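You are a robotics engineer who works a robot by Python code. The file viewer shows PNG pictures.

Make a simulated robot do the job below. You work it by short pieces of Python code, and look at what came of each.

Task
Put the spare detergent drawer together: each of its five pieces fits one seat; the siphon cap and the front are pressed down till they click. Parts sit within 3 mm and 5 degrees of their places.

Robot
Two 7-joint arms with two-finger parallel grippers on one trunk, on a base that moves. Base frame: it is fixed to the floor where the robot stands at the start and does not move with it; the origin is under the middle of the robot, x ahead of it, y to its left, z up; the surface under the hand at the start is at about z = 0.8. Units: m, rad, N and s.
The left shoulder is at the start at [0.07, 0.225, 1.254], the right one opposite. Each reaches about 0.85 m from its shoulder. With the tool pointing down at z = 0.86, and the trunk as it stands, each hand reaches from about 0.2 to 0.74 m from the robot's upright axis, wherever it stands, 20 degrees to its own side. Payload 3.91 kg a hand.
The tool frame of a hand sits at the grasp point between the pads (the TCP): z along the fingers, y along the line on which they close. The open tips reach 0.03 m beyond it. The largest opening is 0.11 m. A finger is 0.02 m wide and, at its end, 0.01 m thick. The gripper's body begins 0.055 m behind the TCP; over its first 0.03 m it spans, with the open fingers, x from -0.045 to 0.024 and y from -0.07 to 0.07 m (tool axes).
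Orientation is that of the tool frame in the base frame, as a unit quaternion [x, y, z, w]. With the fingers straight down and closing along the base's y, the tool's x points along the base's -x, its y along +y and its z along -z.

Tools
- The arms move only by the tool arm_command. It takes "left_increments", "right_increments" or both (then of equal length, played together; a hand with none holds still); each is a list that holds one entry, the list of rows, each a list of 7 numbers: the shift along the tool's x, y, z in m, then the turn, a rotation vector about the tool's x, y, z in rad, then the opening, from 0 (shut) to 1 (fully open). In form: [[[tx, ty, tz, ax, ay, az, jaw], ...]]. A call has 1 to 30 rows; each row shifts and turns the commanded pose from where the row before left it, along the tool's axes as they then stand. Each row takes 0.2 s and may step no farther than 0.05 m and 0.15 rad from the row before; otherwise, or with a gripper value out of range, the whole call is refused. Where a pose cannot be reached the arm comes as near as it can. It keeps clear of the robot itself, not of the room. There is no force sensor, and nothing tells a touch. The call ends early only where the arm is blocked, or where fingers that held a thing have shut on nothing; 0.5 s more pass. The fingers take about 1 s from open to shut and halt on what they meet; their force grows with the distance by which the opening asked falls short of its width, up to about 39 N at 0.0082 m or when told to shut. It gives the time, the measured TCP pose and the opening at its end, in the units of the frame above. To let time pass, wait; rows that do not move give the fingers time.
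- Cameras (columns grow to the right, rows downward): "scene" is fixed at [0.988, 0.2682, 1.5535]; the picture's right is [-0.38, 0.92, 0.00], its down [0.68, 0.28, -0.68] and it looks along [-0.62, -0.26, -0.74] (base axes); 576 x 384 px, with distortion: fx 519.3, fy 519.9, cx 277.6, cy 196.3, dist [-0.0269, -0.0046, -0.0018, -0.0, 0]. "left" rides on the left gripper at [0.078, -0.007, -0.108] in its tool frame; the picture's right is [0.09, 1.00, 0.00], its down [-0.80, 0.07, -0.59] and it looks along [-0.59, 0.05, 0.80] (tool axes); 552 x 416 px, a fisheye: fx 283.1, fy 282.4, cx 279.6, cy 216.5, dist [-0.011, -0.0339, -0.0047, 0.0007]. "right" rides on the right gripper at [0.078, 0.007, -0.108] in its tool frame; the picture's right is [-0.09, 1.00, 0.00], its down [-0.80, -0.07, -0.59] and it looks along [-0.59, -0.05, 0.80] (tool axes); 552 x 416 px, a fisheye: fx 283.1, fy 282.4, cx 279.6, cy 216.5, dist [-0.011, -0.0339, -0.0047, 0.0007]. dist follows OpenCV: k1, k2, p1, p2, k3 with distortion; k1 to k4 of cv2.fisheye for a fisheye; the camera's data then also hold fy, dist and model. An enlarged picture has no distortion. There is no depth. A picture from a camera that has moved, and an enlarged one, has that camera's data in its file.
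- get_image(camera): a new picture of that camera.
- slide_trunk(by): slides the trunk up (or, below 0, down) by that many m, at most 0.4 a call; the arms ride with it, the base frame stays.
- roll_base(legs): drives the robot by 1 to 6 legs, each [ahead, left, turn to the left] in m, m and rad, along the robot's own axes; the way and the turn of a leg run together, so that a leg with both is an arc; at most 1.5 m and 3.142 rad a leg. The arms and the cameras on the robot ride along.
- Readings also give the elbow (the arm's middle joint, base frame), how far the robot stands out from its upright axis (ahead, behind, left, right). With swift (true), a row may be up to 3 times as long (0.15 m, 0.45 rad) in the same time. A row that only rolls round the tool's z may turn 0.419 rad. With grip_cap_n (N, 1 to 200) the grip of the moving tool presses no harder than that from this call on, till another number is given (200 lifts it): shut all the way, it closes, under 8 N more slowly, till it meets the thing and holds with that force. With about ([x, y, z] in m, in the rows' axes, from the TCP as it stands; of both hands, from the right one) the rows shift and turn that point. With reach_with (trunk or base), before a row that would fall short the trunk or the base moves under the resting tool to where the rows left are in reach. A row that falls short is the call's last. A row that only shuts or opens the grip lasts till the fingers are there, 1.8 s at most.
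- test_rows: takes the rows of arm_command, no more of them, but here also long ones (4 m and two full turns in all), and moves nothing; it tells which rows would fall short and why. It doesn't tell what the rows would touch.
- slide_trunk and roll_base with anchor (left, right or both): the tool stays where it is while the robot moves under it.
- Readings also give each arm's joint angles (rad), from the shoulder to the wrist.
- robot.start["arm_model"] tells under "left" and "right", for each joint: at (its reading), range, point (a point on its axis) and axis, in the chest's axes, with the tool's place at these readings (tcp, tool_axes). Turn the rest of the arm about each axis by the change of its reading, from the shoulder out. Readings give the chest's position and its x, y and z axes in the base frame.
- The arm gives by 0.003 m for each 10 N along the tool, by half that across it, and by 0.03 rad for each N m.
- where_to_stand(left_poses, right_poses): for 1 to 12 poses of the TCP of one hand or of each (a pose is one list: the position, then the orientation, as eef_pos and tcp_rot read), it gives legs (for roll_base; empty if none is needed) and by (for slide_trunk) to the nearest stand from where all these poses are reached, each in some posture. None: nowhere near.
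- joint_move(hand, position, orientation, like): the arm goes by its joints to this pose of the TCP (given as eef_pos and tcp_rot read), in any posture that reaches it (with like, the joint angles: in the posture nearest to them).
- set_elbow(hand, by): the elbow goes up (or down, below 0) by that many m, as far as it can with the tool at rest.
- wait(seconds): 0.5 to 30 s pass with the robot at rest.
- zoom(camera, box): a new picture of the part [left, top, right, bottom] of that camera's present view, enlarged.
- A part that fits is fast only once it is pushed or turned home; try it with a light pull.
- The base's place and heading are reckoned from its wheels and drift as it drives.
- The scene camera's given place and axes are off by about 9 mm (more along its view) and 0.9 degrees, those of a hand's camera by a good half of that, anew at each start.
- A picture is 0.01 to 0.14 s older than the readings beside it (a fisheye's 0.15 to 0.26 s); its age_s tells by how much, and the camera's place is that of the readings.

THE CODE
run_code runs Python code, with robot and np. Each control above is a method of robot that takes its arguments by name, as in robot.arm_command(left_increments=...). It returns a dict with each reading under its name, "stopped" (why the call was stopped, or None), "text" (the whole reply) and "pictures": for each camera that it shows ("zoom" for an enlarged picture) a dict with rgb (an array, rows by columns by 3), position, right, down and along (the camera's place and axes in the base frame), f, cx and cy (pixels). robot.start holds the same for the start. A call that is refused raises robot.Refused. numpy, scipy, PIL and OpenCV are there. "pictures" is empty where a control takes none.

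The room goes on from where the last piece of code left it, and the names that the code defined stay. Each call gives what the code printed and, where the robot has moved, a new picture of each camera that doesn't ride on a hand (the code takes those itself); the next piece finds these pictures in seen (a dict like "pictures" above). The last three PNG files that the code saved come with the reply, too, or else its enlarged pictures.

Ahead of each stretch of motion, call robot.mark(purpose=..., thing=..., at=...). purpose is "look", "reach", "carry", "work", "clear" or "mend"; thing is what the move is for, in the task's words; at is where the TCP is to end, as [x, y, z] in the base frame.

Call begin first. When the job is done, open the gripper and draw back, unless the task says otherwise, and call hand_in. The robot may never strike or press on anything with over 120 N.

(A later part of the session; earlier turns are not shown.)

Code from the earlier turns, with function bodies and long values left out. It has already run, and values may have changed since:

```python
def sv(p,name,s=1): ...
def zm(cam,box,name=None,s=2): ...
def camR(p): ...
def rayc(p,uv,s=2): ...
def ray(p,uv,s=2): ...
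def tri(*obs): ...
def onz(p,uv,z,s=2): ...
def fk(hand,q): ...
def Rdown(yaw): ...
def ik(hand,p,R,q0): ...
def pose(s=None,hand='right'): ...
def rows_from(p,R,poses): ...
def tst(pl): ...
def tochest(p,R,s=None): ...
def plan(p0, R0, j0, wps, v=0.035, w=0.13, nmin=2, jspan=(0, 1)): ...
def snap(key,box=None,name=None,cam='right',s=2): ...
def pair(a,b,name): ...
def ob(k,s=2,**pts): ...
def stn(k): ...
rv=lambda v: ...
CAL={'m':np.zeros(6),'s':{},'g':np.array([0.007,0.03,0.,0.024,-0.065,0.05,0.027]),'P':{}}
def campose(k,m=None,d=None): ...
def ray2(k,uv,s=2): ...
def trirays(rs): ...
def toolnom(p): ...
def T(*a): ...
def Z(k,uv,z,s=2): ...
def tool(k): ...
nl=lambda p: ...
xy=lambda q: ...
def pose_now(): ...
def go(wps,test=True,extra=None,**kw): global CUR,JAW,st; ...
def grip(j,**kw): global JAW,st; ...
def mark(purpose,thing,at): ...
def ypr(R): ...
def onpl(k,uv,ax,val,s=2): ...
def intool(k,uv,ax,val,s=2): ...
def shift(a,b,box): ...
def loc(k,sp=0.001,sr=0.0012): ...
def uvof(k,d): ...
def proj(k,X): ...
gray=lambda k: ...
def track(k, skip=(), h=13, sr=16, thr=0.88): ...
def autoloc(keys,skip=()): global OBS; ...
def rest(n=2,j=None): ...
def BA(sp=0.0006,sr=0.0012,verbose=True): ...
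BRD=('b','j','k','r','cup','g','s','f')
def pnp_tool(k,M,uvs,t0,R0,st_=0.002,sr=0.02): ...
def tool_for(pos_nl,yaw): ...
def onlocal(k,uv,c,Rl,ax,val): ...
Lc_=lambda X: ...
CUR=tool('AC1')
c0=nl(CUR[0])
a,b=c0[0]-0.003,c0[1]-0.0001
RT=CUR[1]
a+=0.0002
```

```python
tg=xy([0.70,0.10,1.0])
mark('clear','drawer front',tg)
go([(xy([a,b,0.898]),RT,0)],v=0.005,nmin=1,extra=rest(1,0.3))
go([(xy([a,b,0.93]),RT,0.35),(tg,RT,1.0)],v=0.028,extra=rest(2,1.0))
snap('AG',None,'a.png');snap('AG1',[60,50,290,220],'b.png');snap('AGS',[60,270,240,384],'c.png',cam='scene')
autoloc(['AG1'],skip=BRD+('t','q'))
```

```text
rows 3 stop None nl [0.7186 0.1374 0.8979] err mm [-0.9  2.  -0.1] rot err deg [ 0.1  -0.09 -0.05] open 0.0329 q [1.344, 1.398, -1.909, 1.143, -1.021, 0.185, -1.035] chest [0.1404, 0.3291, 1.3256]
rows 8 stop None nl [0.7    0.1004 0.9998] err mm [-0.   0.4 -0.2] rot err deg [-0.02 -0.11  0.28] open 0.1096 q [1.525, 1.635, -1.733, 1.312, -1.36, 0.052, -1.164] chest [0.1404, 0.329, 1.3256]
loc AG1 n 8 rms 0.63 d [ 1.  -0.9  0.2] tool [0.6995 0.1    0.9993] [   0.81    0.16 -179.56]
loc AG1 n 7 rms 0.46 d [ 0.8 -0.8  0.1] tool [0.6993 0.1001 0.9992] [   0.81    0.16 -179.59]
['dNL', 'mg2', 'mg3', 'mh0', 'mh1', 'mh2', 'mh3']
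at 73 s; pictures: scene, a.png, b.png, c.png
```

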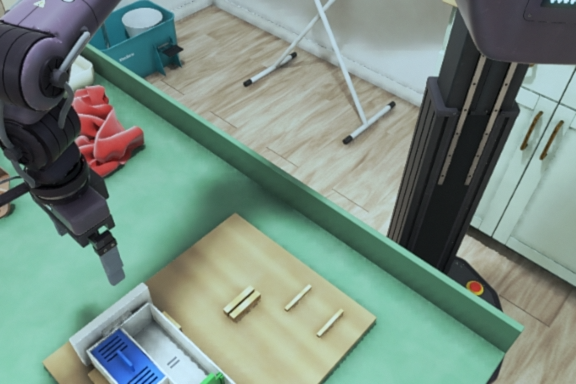

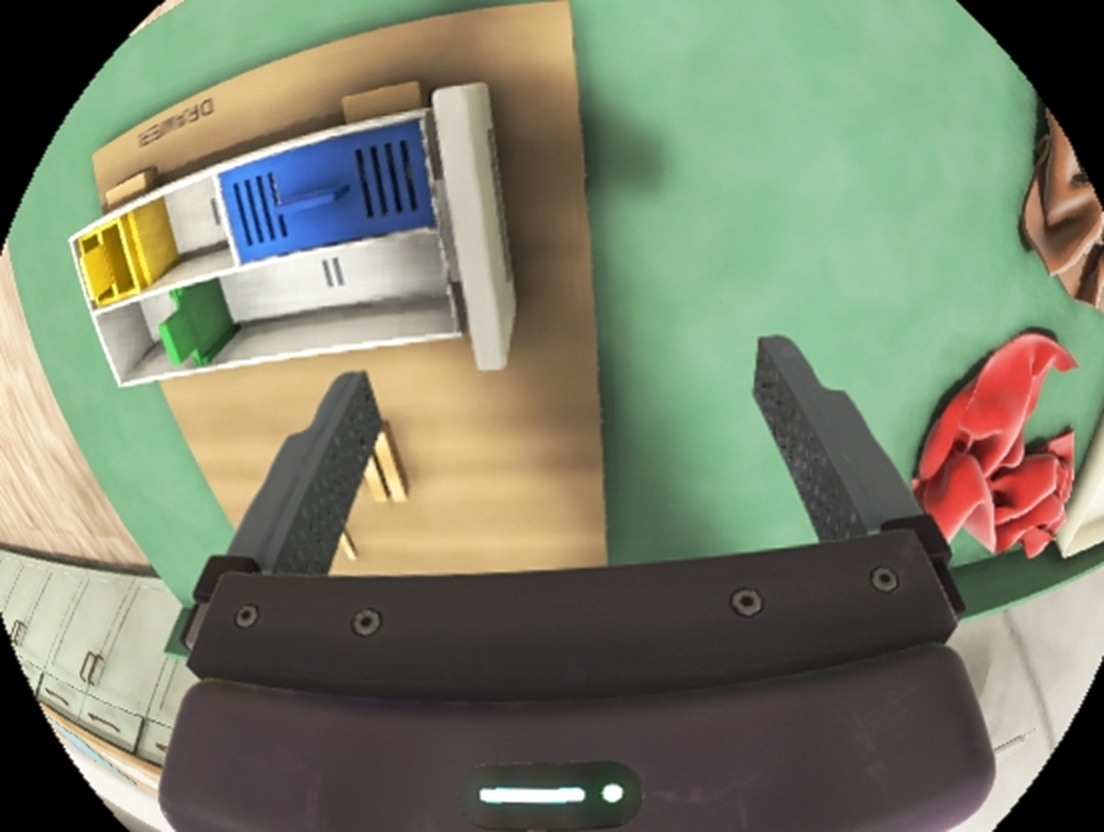

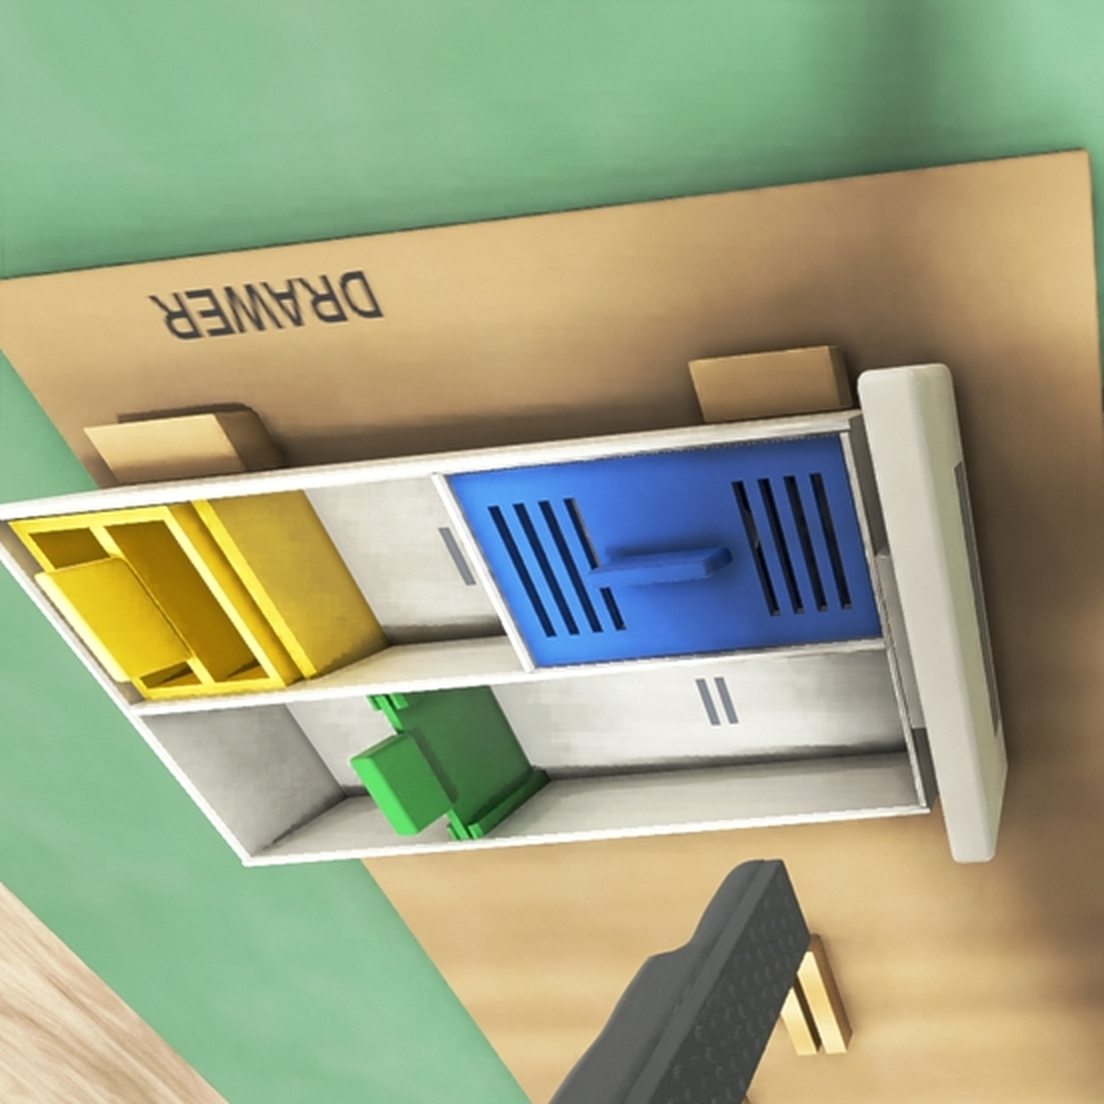

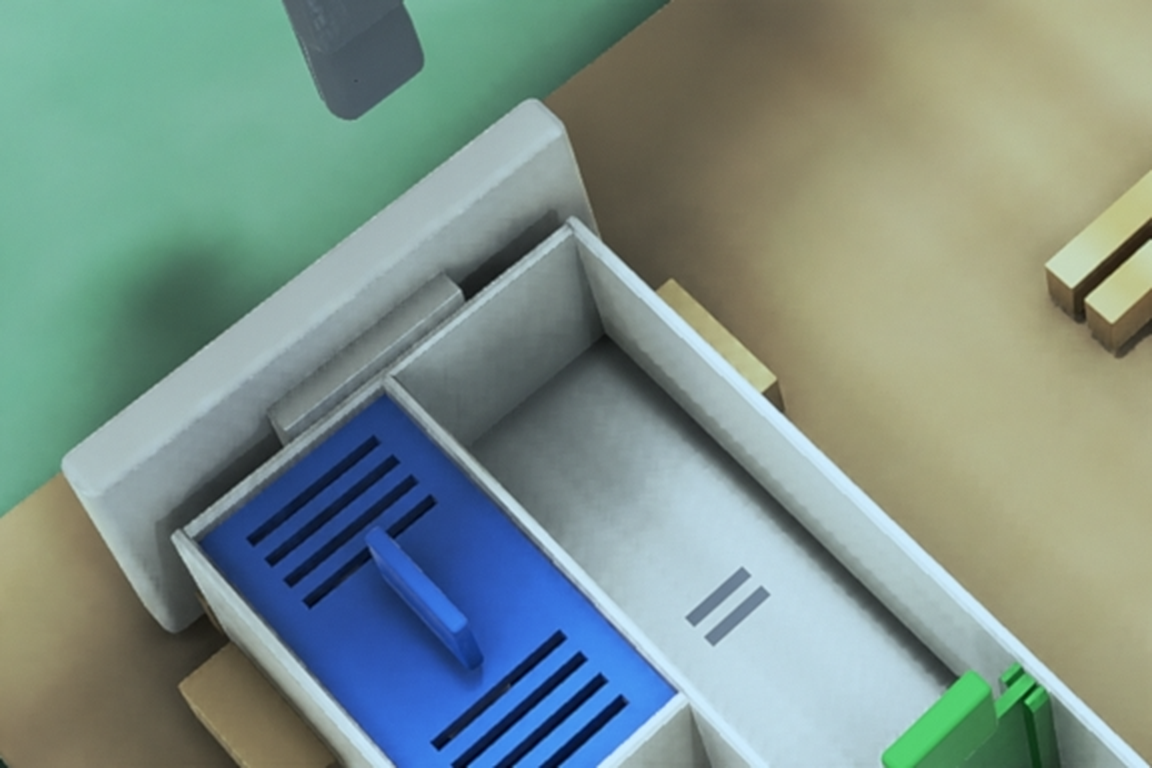

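```python
print('divider tab',onpl('AG1',(386,796),2,0.8825),'slot .6925 .3103')
print('cup corners',[onpl('AG1',u,2,0.858) for u in((8,521),(182,503),(287,688),(143,700))],'pocket .7207-.771, .340-.387')
print('front cap corners',[onpl('AG1',u,2,0.867) for u in((874,557),(912,729))],'rail .7189 .1502')
```

```text
divider tab [0.6933 0.308  0.8825] slot .6925 .3103
cup corners [array([0.7705, 0.3858, 0.858 ]), array([0.7704, 0.3353, 0.858 ]), array([0.7206, 0.3404, 0.858 ]), array([0.7211, 0.3873, 0.858 ])] pocket .7207-.771, .340-.387
front cap corners [array([0.7421, 0.1504, 0.867 ]), array([0.694, 0.15 , 0.867])] rail .7189 .1502
at 73 s; pictures: none, as the robot has not moved
```

Request:
hand_in()

```text
Handed in.
```

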